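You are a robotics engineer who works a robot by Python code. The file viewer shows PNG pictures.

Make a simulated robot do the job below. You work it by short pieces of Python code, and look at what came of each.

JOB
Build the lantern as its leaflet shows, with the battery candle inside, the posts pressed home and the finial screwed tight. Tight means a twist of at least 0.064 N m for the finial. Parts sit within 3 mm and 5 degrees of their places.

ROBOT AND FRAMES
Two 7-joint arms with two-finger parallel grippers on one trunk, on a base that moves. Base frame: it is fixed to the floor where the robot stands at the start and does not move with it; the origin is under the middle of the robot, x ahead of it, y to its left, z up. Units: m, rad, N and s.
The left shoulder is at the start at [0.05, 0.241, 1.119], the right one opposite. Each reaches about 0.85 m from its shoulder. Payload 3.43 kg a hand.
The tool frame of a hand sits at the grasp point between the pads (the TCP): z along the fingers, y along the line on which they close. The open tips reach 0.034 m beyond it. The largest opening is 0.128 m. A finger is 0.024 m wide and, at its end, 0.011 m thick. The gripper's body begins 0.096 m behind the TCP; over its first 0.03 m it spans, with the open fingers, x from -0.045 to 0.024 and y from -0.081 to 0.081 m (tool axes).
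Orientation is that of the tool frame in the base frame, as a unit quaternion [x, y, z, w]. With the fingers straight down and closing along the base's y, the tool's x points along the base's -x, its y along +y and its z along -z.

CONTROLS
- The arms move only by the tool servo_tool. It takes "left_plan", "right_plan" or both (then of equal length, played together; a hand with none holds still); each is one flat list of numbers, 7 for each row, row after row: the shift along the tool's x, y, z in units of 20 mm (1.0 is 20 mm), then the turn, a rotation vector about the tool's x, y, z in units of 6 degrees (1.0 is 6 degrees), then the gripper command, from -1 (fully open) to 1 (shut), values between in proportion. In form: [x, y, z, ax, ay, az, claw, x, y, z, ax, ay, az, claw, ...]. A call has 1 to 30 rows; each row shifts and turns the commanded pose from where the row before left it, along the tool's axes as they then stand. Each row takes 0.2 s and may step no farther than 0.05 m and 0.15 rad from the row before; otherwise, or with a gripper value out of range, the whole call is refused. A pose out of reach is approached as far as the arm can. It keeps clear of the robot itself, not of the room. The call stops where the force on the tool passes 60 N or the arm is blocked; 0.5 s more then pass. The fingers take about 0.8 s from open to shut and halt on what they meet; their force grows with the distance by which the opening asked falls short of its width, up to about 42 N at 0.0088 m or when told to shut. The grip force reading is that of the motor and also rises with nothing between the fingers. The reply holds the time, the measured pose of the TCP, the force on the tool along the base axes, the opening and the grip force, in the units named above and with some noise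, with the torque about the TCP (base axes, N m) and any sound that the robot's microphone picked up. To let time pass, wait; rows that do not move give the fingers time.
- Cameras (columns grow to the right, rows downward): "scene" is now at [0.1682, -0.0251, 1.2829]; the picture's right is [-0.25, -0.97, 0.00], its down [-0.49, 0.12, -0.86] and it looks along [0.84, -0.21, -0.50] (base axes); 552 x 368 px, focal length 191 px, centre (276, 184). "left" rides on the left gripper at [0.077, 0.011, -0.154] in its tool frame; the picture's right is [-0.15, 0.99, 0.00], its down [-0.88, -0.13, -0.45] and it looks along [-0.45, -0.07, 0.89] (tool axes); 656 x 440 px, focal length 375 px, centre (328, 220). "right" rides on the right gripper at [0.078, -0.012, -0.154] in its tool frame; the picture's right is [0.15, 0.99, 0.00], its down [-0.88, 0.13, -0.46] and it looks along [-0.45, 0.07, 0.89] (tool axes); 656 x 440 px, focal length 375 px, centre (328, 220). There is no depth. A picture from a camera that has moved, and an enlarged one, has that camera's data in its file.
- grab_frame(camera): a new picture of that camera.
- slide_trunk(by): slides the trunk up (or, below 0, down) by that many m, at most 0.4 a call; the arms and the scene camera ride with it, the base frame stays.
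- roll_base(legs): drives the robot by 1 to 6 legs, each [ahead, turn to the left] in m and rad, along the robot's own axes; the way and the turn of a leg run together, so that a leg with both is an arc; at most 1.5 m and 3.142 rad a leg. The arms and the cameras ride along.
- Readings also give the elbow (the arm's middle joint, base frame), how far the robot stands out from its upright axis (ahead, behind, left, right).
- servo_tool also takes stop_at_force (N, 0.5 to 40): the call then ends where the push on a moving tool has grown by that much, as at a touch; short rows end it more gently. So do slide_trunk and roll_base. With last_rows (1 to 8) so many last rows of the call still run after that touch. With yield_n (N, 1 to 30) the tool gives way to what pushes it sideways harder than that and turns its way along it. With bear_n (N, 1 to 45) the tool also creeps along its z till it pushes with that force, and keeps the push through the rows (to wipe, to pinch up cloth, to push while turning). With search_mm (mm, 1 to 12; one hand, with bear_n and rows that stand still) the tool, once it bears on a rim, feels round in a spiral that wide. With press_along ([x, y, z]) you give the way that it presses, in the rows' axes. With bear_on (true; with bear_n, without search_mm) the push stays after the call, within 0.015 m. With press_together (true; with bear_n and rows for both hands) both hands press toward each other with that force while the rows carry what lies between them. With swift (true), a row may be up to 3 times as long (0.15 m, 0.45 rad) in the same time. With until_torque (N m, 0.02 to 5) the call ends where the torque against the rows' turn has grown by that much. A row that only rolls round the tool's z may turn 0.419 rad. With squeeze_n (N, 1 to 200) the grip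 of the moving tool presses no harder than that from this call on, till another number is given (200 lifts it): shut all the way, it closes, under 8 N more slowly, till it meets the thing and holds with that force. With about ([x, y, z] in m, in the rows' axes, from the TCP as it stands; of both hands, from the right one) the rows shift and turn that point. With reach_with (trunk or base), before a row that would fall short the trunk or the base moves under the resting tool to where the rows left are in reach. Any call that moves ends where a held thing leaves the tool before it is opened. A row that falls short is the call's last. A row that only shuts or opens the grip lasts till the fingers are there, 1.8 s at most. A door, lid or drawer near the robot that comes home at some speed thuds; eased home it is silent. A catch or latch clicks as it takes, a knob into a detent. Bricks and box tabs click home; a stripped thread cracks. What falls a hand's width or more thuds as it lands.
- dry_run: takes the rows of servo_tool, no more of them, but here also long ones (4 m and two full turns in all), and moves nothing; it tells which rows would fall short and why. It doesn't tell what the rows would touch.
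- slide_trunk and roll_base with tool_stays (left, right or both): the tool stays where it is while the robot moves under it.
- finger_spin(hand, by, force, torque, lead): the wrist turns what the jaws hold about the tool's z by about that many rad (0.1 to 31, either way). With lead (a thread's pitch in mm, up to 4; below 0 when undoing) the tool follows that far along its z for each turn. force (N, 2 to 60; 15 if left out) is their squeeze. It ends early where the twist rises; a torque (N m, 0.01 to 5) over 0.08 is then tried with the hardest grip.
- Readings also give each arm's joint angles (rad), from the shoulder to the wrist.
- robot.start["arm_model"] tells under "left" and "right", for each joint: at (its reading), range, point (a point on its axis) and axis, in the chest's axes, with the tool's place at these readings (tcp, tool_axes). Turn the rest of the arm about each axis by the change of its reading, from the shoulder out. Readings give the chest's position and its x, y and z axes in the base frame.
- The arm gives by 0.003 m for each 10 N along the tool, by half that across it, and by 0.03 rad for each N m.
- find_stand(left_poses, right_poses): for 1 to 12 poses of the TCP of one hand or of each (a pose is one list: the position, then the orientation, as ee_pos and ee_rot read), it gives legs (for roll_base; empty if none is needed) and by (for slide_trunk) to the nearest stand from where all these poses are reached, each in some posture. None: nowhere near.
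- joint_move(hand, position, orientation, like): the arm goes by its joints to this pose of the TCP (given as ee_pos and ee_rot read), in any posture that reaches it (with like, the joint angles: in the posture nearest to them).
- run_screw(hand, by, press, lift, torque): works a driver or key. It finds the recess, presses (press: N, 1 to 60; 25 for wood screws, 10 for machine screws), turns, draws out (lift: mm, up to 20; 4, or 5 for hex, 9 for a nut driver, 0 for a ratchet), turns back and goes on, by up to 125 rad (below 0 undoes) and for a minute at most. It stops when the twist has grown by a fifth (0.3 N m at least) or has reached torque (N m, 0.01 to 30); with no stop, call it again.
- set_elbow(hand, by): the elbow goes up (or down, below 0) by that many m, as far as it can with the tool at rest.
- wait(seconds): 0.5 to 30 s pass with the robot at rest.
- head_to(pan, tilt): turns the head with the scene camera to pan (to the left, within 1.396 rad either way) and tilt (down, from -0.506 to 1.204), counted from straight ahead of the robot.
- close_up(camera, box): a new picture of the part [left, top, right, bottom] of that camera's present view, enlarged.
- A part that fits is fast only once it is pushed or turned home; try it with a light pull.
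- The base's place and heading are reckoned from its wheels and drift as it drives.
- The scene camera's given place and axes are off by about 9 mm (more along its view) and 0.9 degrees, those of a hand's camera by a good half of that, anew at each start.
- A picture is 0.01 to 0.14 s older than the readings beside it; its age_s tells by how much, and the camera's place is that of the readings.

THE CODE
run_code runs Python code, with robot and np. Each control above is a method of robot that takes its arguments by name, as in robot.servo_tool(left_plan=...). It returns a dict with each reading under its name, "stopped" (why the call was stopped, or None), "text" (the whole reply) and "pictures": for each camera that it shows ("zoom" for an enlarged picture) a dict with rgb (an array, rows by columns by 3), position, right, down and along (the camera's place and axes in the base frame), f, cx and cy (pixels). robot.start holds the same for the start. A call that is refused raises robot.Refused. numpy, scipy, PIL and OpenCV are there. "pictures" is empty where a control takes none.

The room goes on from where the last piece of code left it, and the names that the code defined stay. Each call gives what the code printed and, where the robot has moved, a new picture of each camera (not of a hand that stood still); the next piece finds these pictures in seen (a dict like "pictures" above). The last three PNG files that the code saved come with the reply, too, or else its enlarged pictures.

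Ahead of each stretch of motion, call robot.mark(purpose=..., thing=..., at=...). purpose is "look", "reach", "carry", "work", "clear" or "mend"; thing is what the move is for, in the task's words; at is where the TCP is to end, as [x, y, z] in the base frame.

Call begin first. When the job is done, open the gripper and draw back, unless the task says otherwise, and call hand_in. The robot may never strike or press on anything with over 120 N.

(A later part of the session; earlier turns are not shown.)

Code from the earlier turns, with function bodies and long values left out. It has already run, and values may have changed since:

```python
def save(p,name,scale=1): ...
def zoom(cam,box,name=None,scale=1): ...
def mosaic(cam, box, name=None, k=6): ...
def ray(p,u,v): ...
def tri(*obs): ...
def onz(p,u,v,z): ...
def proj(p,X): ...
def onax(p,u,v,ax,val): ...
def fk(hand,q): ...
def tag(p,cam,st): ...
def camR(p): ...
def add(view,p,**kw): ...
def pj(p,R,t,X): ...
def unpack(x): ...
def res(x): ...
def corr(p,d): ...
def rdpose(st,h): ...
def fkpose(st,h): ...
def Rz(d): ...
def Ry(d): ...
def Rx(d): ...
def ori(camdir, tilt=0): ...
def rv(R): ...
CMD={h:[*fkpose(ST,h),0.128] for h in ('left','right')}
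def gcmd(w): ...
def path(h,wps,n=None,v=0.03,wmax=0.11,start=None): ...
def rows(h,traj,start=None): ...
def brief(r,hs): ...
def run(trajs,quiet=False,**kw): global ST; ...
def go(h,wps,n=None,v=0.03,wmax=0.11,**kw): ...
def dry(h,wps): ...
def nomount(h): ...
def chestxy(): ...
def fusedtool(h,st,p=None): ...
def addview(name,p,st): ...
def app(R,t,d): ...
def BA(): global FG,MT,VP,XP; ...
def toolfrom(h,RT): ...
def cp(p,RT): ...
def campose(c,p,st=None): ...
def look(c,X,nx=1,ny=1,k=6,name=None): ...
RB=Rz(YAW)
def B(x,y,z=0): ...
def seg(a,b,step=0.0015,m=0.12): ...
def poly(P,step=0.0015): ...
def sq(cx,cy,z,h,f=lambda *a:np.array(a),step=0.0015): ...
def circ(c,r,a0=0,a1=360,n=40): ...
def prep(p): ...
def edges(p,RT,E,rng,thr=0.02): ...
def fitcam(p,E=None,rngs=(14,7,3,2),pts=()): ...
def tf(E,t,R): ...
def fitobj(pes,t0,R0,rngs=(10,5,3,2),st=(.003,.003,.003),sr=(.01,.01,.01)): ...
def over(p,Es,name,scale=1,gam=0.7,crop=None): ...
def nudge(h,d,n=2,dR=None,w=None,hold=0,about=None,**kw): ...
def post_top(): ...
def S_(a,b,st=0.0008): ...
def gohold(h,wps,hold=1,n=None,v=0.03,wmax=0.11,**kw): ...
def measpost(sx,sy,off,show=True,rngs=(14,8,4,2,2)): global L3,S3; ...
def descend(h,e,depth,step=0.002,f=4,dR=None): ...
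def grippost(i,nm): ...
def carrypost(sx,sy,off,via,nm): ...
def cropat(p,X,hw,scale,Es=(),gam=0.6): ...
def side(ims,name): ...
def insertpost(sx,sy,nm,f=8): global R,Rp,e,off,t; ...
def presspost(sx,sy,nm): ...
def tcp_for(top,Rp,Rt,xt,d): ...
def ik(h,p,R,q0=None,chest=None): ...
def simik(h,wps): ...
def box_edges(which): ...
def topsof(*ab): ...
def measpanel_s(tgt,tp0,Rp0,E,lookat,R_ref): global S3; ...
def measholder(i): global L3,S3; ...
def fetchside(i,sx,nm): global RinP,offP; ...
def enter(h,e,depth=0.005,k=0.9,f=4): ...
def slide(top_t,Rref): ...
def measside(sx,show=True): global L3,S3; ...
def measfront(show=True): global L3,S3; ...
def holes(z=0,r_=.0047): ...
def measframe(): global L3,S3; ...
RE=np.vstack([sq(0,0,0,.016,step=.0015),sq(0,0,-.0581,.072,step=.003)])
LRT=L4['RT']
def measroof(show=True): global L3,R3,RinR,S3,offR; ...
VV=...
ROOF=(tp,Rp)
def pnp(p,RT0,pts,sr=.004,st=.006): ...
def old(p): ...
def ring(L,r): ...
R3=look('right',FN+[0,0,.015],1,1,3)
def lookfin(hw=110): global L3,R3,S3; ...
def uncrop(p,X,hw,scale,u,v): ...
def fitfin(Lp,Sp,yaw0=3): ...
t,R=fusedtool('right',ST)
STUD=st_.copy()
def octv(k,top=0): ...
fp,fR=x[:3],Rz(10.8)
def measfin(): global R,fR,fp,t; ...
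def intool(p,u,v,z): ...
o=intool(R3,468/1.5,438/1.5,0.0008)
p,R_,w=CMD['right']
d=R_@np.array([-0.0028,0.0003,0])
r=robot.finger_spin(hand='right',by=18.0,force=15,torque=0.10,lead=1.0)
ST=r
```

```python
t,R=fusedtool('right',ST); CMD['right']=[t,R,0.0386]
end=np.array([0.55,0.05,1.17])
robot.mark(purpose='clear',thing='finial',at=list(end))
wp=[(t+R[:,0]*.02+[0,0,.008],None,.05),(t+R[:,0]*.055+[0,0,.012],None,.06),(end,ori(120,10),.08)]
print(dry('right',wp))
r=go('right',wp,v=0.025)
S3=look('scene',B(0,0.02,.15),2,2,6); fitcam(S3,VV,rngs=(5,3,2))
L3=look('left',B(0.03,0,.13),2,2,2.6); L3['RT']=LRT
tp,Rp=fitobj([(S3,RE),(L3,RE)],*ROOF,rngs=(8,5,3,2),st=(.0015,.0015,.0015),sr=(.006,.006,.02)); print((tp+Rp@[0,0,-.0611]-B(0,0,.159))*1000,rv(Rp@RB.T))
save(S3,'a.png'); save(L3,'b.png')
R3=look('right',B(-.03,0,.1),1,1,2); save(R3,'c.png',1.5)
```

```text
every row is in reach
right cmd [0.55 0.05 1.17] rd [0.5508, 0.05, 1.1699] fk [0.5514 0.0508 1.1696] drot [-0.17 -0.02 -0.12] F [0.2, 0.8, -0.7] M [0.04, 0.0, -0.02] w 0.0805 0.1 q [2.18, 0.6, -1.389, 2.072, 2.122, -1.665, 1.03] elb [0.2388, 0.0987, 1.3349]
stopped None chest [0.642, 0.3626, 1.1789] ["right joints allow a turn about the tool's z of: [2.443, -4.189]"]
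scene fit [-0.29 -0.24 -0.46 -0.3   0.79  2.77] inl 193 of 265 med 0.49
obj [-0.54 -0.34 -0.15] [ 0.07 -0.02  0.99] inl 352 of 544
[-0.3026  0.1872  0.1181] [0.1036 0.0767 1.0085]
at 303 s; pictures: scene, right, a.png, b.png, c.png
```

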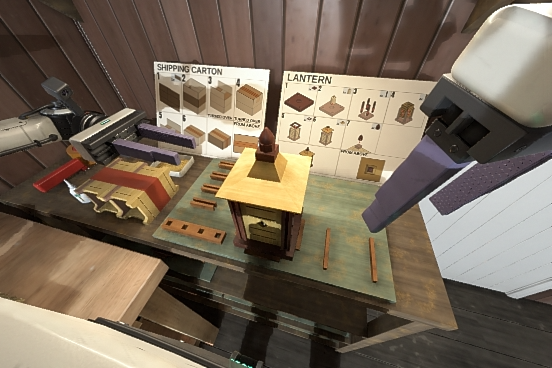

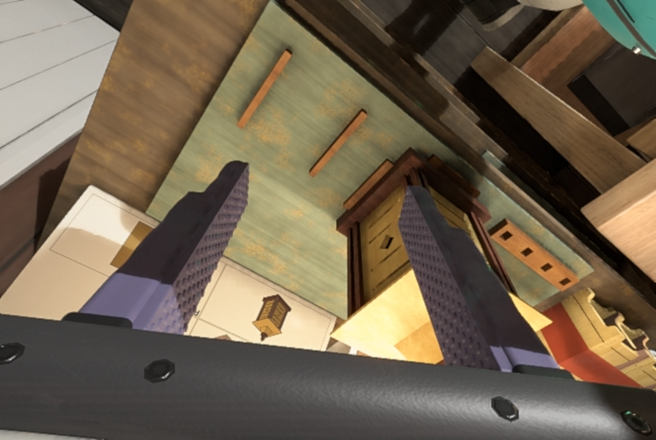

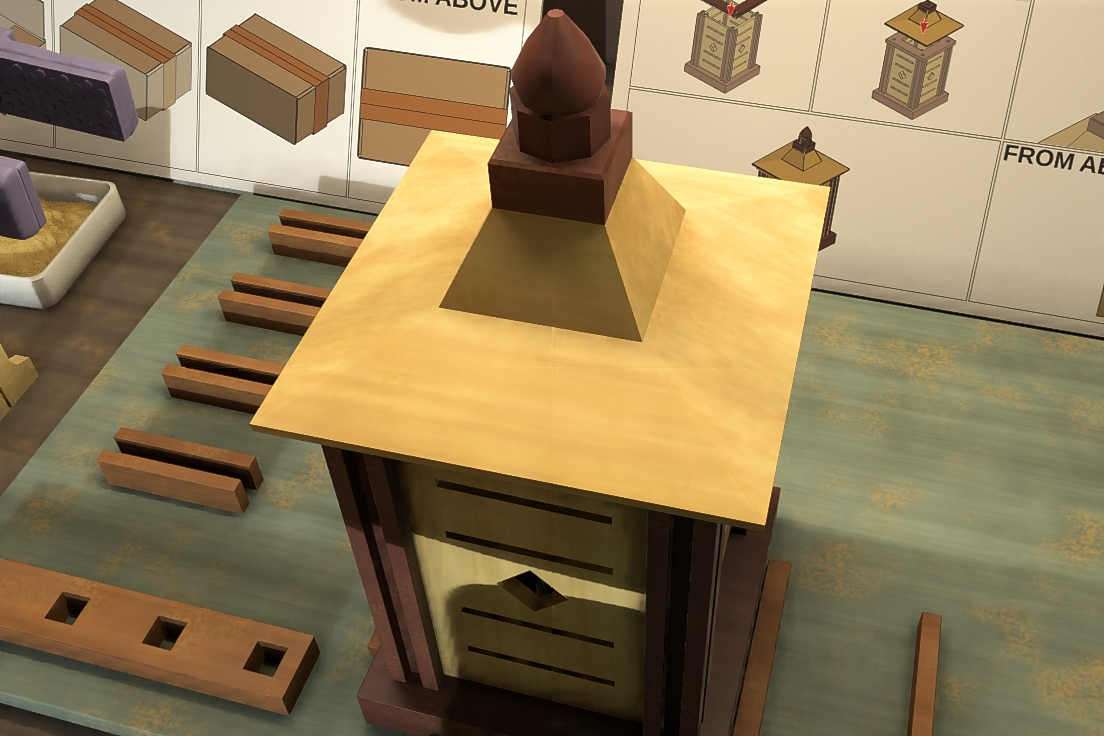

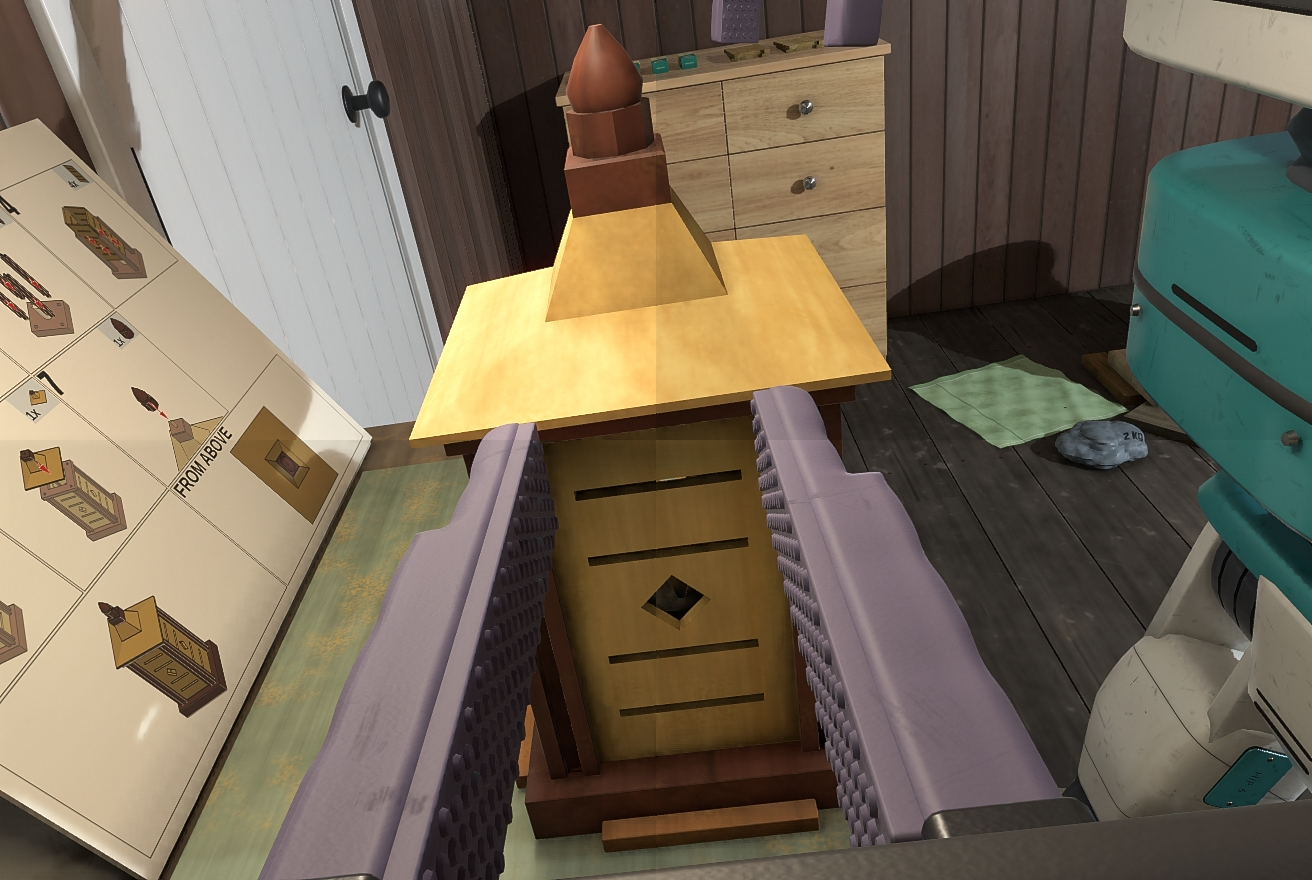

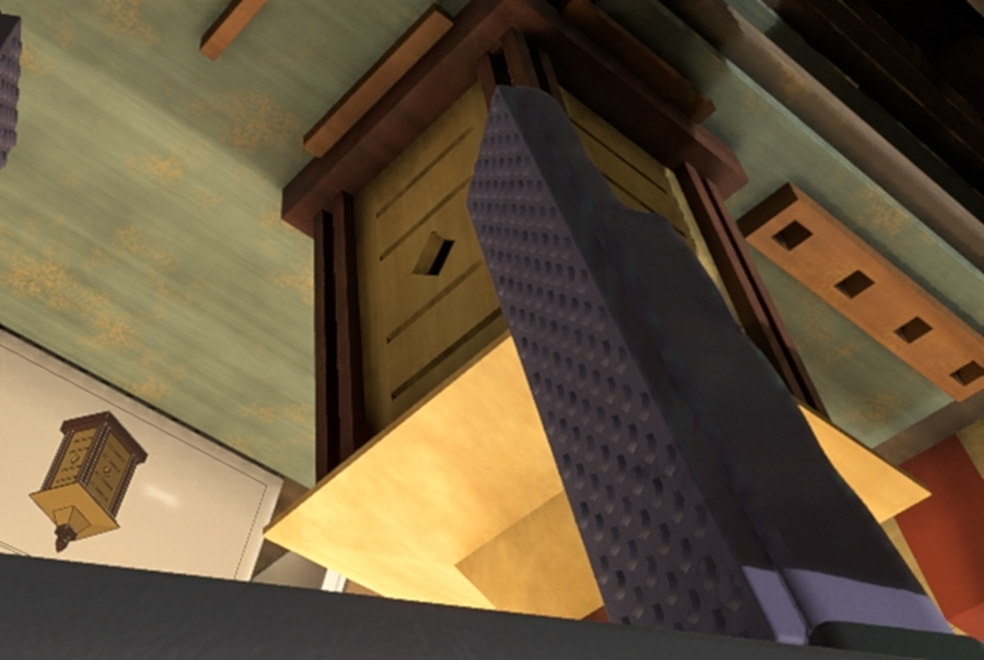

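```python
ROOF=(tp,Rp); BT=tp+[0,0,.001]
OL2=np.vstack([seg(octv(k),octv(k,1),.0004) for k in (-2,-1,0,1,2)]+[seg(octv(k),octv(k+1),.0008) for k in (-2,-1,0,1)])
def finyaw(y0):
    global L3,S3
    L3=look('left',B(0,0,.195),2,2,6); L3['RT']=LRT
    S3=look('scene',B(0,0.02,.16),2,2,6); fitcam(S3,VV,rngs=(5,3,2))
    tr_,Rr=fitobj([(S3,RE),(L3,RE)],*ROOF,rngs=(16,8,5,3,2),st=(.0006,.0006,.0006),sr=(.003,.003,.03))
    f_,Rf=fitobj([(L3,OL2)],tr_+[0,0,.001],Rz(y0),rngs=(10,5,3,2),st=(.0002,.0005,.001),sr=(.003,.003,.3))
    print('roof yaw',rv(Rr@RB.T),'finial yaw',rv(Rf)[2],'rel',rv(Rf)[2]-rv(Rr)[2],'foot',(f_-tr_)*1000)
    side([cropat(L3,BT+[0,0,.008],150,2,[tf(OL2,f_,Rf)])],'a.png'); return f_,rv(Rf)[2]
f_,fy=finyaw(8.2); print(f_)
```

```text
scene fit [-0.06 -0.43 -0.24 -0.38  0.24  2.17] inl 160 of 265 med 0.54
obj [ 0.79 -0.03  0.39] [-0.07  0.14  0.01] inl 377 of 544
obj [0.15 0.04 0.02] [ 0.    0.01 -0.53] inl 183 of 208
roof yaw [0.0364 0.2215 1.0166] finial yaw 7.674797189304016 rel 6.018175192717515 foot [0.1489 0.0433 1.0185]
[ 0.7471 -0.0356  1.1383]
at 303 s; pictures: a.png
```

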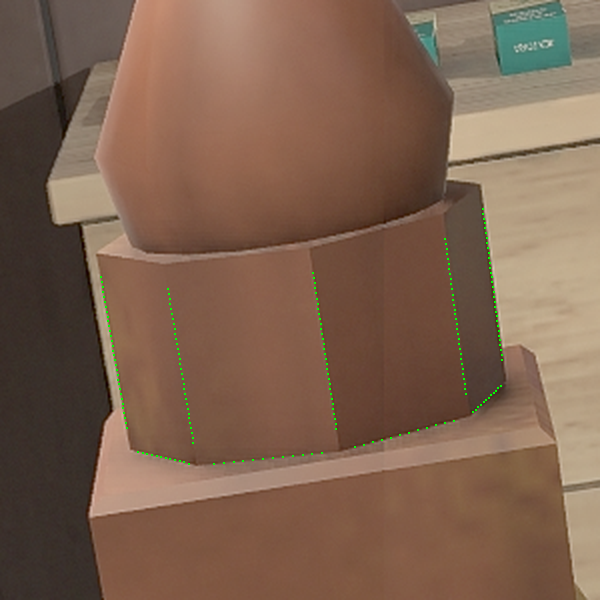

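```python
OT2=ori(fy+112.5); tN=np.array([0.7462,-0.0356,1.1765])
robot.mark(purpose='mend',thing='finial',at=list(tN))
ux=OT2[:,0]
wp=[(tN+ux*.05+[-.015,0,.008],OT2,.05),(tN+ux*.022+[0,0,.003],OT2,.042),(tN,OT2,.038)]
print(dry('right',wp))
r=gohold('right',wp,v=0.022)
R3=look('right',STUD+[0,0,.01],1,1,4); t,R=fusedtool('right',ST)
q=dict(R3); q['RT']=app(*nomount('right'),MT['right'])
_=over(q,[circ([0,0,.0012],.0021,n=20)],'b.png',1.5); print(t,R.T@(f_-t))
```

```text
every row is in reach
right cmd [ 0.7462 -0.0356  1.1765] rd [0.7456, -0.0356, 1.1767] fk [ 0.7464 -0.0346  1.1774] drot [-0.04  0.17  0.11] F [0.2, 0.1, -0.1] M [0.02, 0.05, -0.03] w 0.0387 0.0 q [2.129, -0.182, -1.518, 1.061, 2.082, -1.785, 0.77] elb [0.4706, 0.0592, 1.3429]
stopped None chest [0.641, 0.3632, 1.1804] ["right joints allow a turn about the tool's z of: [2.443, -3.84]"]
[ 0.746  -0.0356  1.177 ] [-0.0006  0.001   0.0387]
at 306 s; pictures: scene, right, b.png
```

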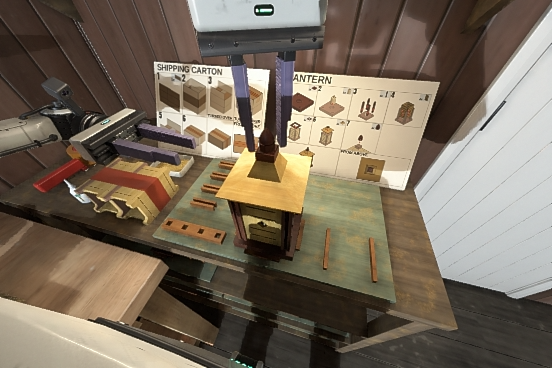

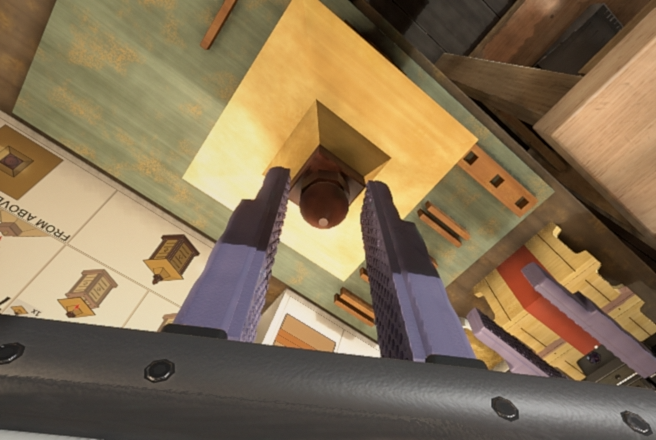

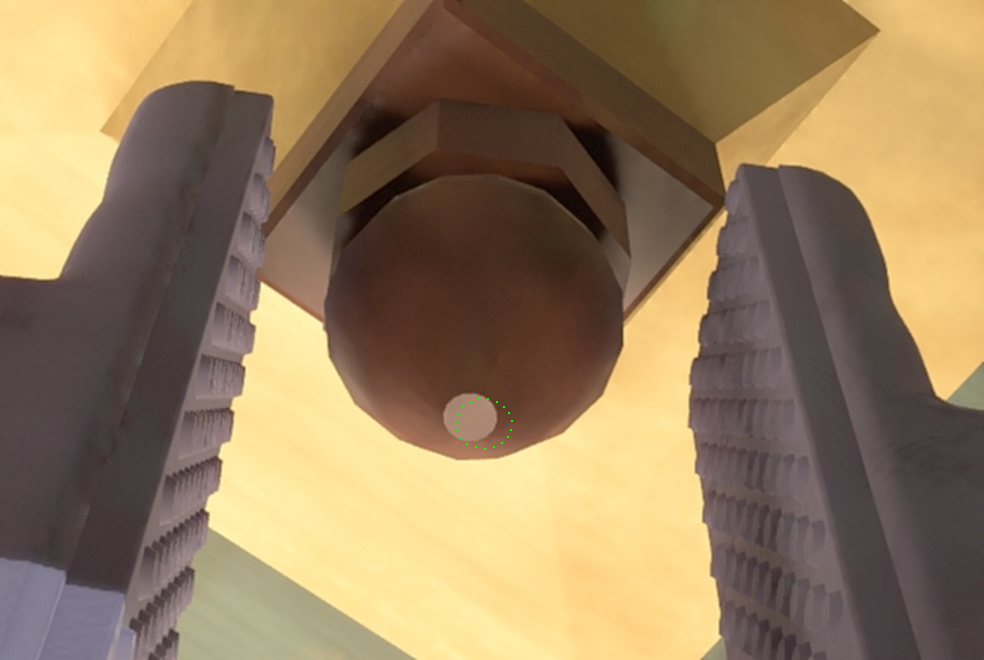

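```python
r=go('right',[(None,None,0.0)],n=1,squeeze_n=20)
def twist(n=3):
    global ST
    m=[]
    for i in range(n): ST=robot.wait(seconds=0.5); m.append(ST['right_moment'])
    print('moments',m,'mean',np.mean(m,0),'F',ST['right_mean force']); return np.mean(m,0)[2]
def camdir(st): x=fusedtool('right',st)[1][:,0]; return np.degrees(np.arctan2(x[1],x[0]))
print(camdir(ST))
robot.mark(purpose='work',thing='finial',at=list(tN))
r=robot.servo_tool(right_plan=[0,0,0,0,0,1/6,1]*30,until_torque=0.08); ST=r; brief(r,['right']); print(camdir(r))
twist(2)
```

```text
right cmd [ 0.7462 -0.0356  1.1765] rd [0.7452, -0.0359, 1.177] fk [ 0.7461 -0.0348  1.1775] drot [-0.06  0.12  0.05] F [0.1, -0.2, 0.5] M [0.01, -0.03, 0.0] w 0.0244 20.7 q [2.129, -0.18, -1.518, 1.063, 2.082, -1.784, 0.771] elb [0.4706, 0.0592, 1.3429]
stopped None chest [0.641, 0.3632, 1.1804] ['left_mean force: [0.03, -0.02, 0.09]', 'right_mean force: [-0.2, -0.18, -0.07]', "right joints allow a turn about the tool's z of: [2.443, -3.84]"]
120.1914033252808
right cmd [ 0.7462 -0.0356  1.1765] rd [0.7452, -0.0358, 1.177] fk [ 0.7464 -0.0344  1.1777] drot [-0.01  0.05 -2.08] F [0.1, -0.2, 0.0] M [-0.02, -0.03, 0.03] w 0.0244 20.4 q [2.131, -0.18, -1.52, 1.063, 2.086, -1.782, 0.808] elb [0.4715, 0.061, 1.3418]
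stopped stopped in row 3 (right hand): the torque grew by the amount asked; the commanded pose is now the measured one chest [0.641, 0.3632, 1.1804] ["right joints allow a turn about the tool's z of: [2.269, -3.84]", 'stopped in row 3 (right hand): the torque grew by the amount asked; the commanded pose is now the measured one']
118.12351835444137
moments [[-0.01, -0.01, 0.0], [-0.02, -0.01, 0.01]] mean [-0.015 -0.01   0.005] F [0.54, -0.14, 0.01]
at 310 s; pictures: scene, right
```

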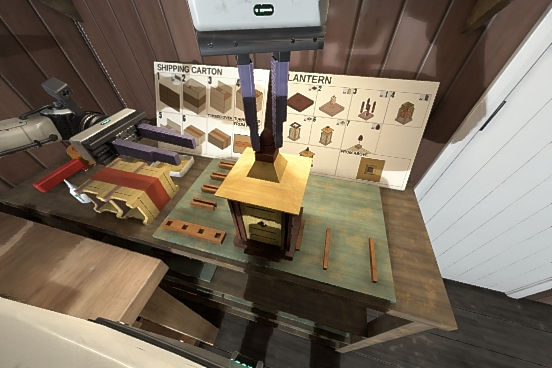

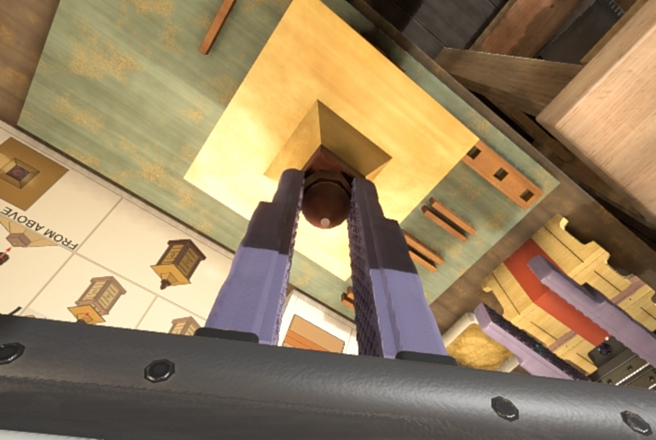

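```python
OL2=np.vstack([seg(octv(k),octv(k,1),.0004) for k in (-2,-1)]+[seg(octv(k),octv(k,.35),.0002) for k in (0,1)]+[seg(octv(k),octv(k+1),.0008) for k in (-2,-1,0,1)])
ROOF=(ROOF[0],Rz(-0.8)@ROOF[1])
f_,fy=finyaw(5.6)
_=over(L3,[tf(RE,*ROOF)],'b.png',.7)
```

```text
scene fit [-0.02 -0.17 -0.27 -0.24  0.22  1.74] inl 161 of 265 med 0.42
obj [0.98 0.32 0.37] [-0.09  0.09 -1.32] inl 382 of 544
obj [ 0.02 -0.06 -0.  ] [-0.01 -0.01 -0.04] inl 148 of 156
roof yaw [ 0.0113  0.1636 -1.111 ] finial yaw 5.563898263206749 rel 6.034906941729638 foot [ 0.0188 -0.0577  0.9999]
at 310 s; pictures: a.png, b.png
```

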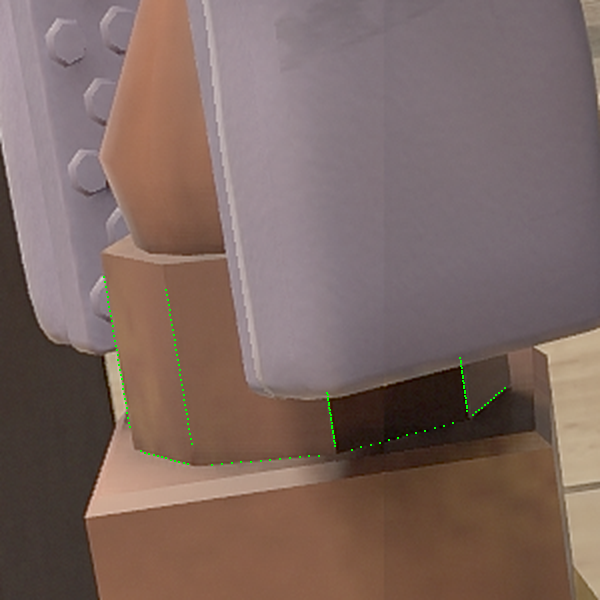

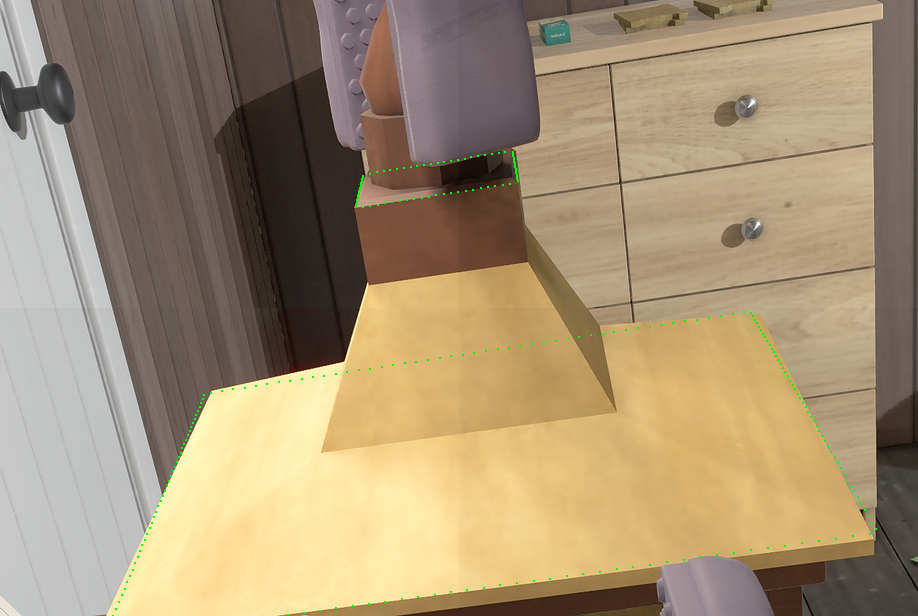

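```python
for i in range(8):
    r=robot.servo_tool(right_plan=[0,0,0,0,0,0.2/6,1]+[0,0,0,0,0,0,1]*1); ST=r
    print(i,r['right_moment'],r['right_wrist_force'],round(camdir(r),2),r['stopped'],r.get('heard'))
    if r['right_moment'][2]>=0.08 or r['stopped']: break
twist(3)
```

```text
0 [-0.03, 0.0, 0.05] [-0.1, 0.2, 0.2] 118.12 None None
1 [-0.03, -0.01, 0.03] [-0.8, -0.1, -0.1] 118.12 None None
2 [-0.01, -0.02, 0.12] [-0.2, -0.4, -0.8] 117.72 None None
moments [[0.0, -0.02, 0.1], [-0.03, 0.01, 0.09], [-0.01, 0.01, 0.11]] mean [-0.0133  0.      0.1   ] F [0.42, -0.15, 0.09]
at 313 s; pictures: scene
```

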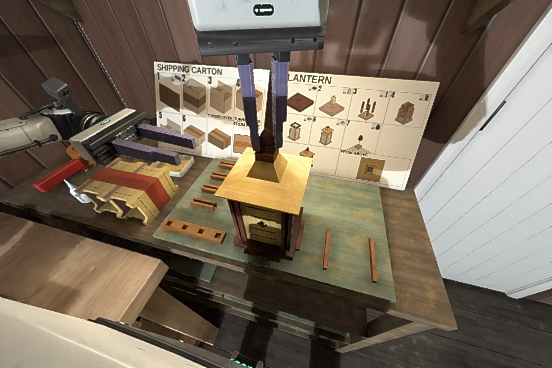

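```python
t,R=fusedtool('right',ST); CMD['right']=[t,R,0.0]
robot.mark(purpose='clear',thing='finial',at=list(end))
run({'right':[(t,R,0.045)]},quiet=True)
r=go('right',[(t+R[:,0]*.022+[0,0,.006],None,.05),(t+R[:,0]*.05+[-.015,0,.012],None,.06),(end,ori(120,10),.10)],v=0.025)
OL2=np.vstack([seg(octv(k),octv(k,1),.0004) for k in (-2,-1,0,1,2)]+[seg(octv(k),octv(k+1),.0008) for k in (-2,-1,0,1)])
ROOF=(ROOF[0]+[.0008,.0003,.0003],Rz(-1.1)@RB)
f_,fy=finyaw(5.4); print((f_-B(0,0,.159+.0621))*1000)
save(S3,'b.png')
```

```text
right cmd [0.55 0.05 1.17] rd [0.5508, 0.0504, 1.1704] fk [0.551  0.0528 1.17  ] drot [-0.27 -0.18 -0.28] F [-0.4, -0.3, -0.7] M [0.02, -0.03, 0.01] w 0.0985 0.0 q [2.169, 0.599, -1.375, 2.079, 2.117, -1.669, 1.044] elb [0.2369, 0.099, 1.3316]
stopped None chest [0.641, 0.3632, 1.18] ["right joints allow a turn about the tool's z of: [2.443, -4.189]"]
scene fit [-0.03 -0.32 -0.27 -0.19  0.2   1.62] inl 163 of 265 med 0.51
obj [ 0.12 -0.07 -0.  ] [ 0.02  0.13 -0.1 ] inl 402 of 544
obj [ 0.06  0.01 -0.03] [-0.01 -0.03 -0.25] inl 205 of 208
roof yaw [ 0.0151  0.1268 -1.1983] finial yaw 5.151396193312254 rel 5.709677771351369 foot [0.0631 0.01   0.9665]
[0.7634 0.315  0.3814]
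at 316 s; pictures: scene, right, a.png, b.png
```

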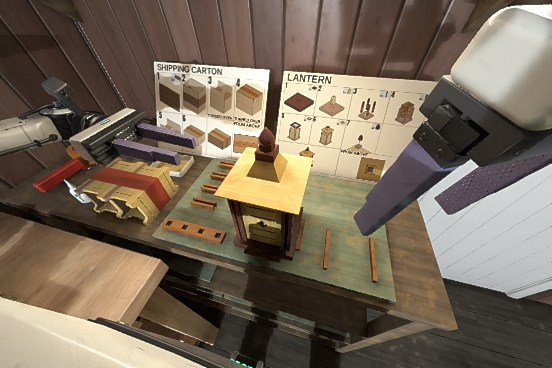

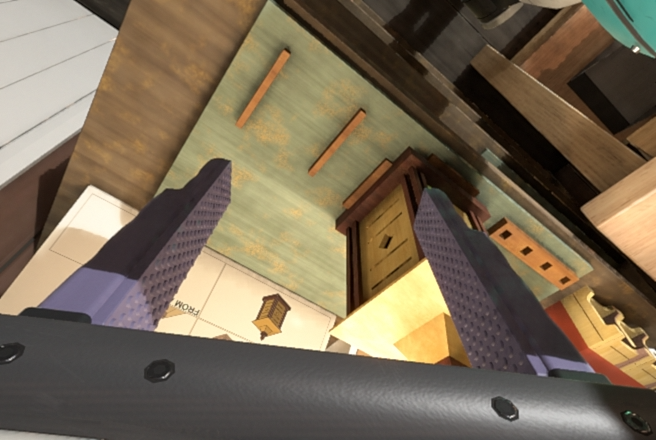

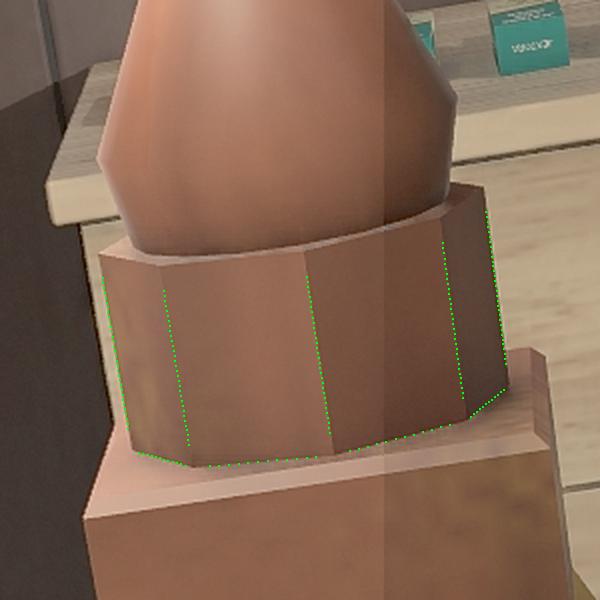

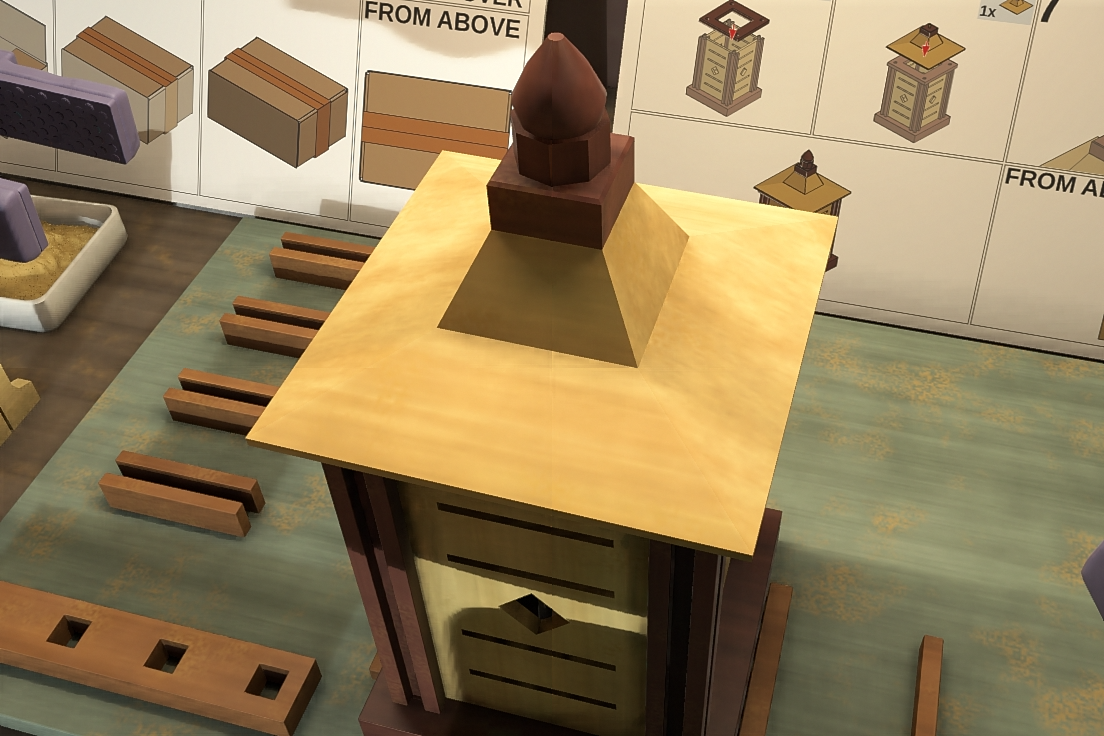

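Request:
hand_in()

```text
Handed in.
```

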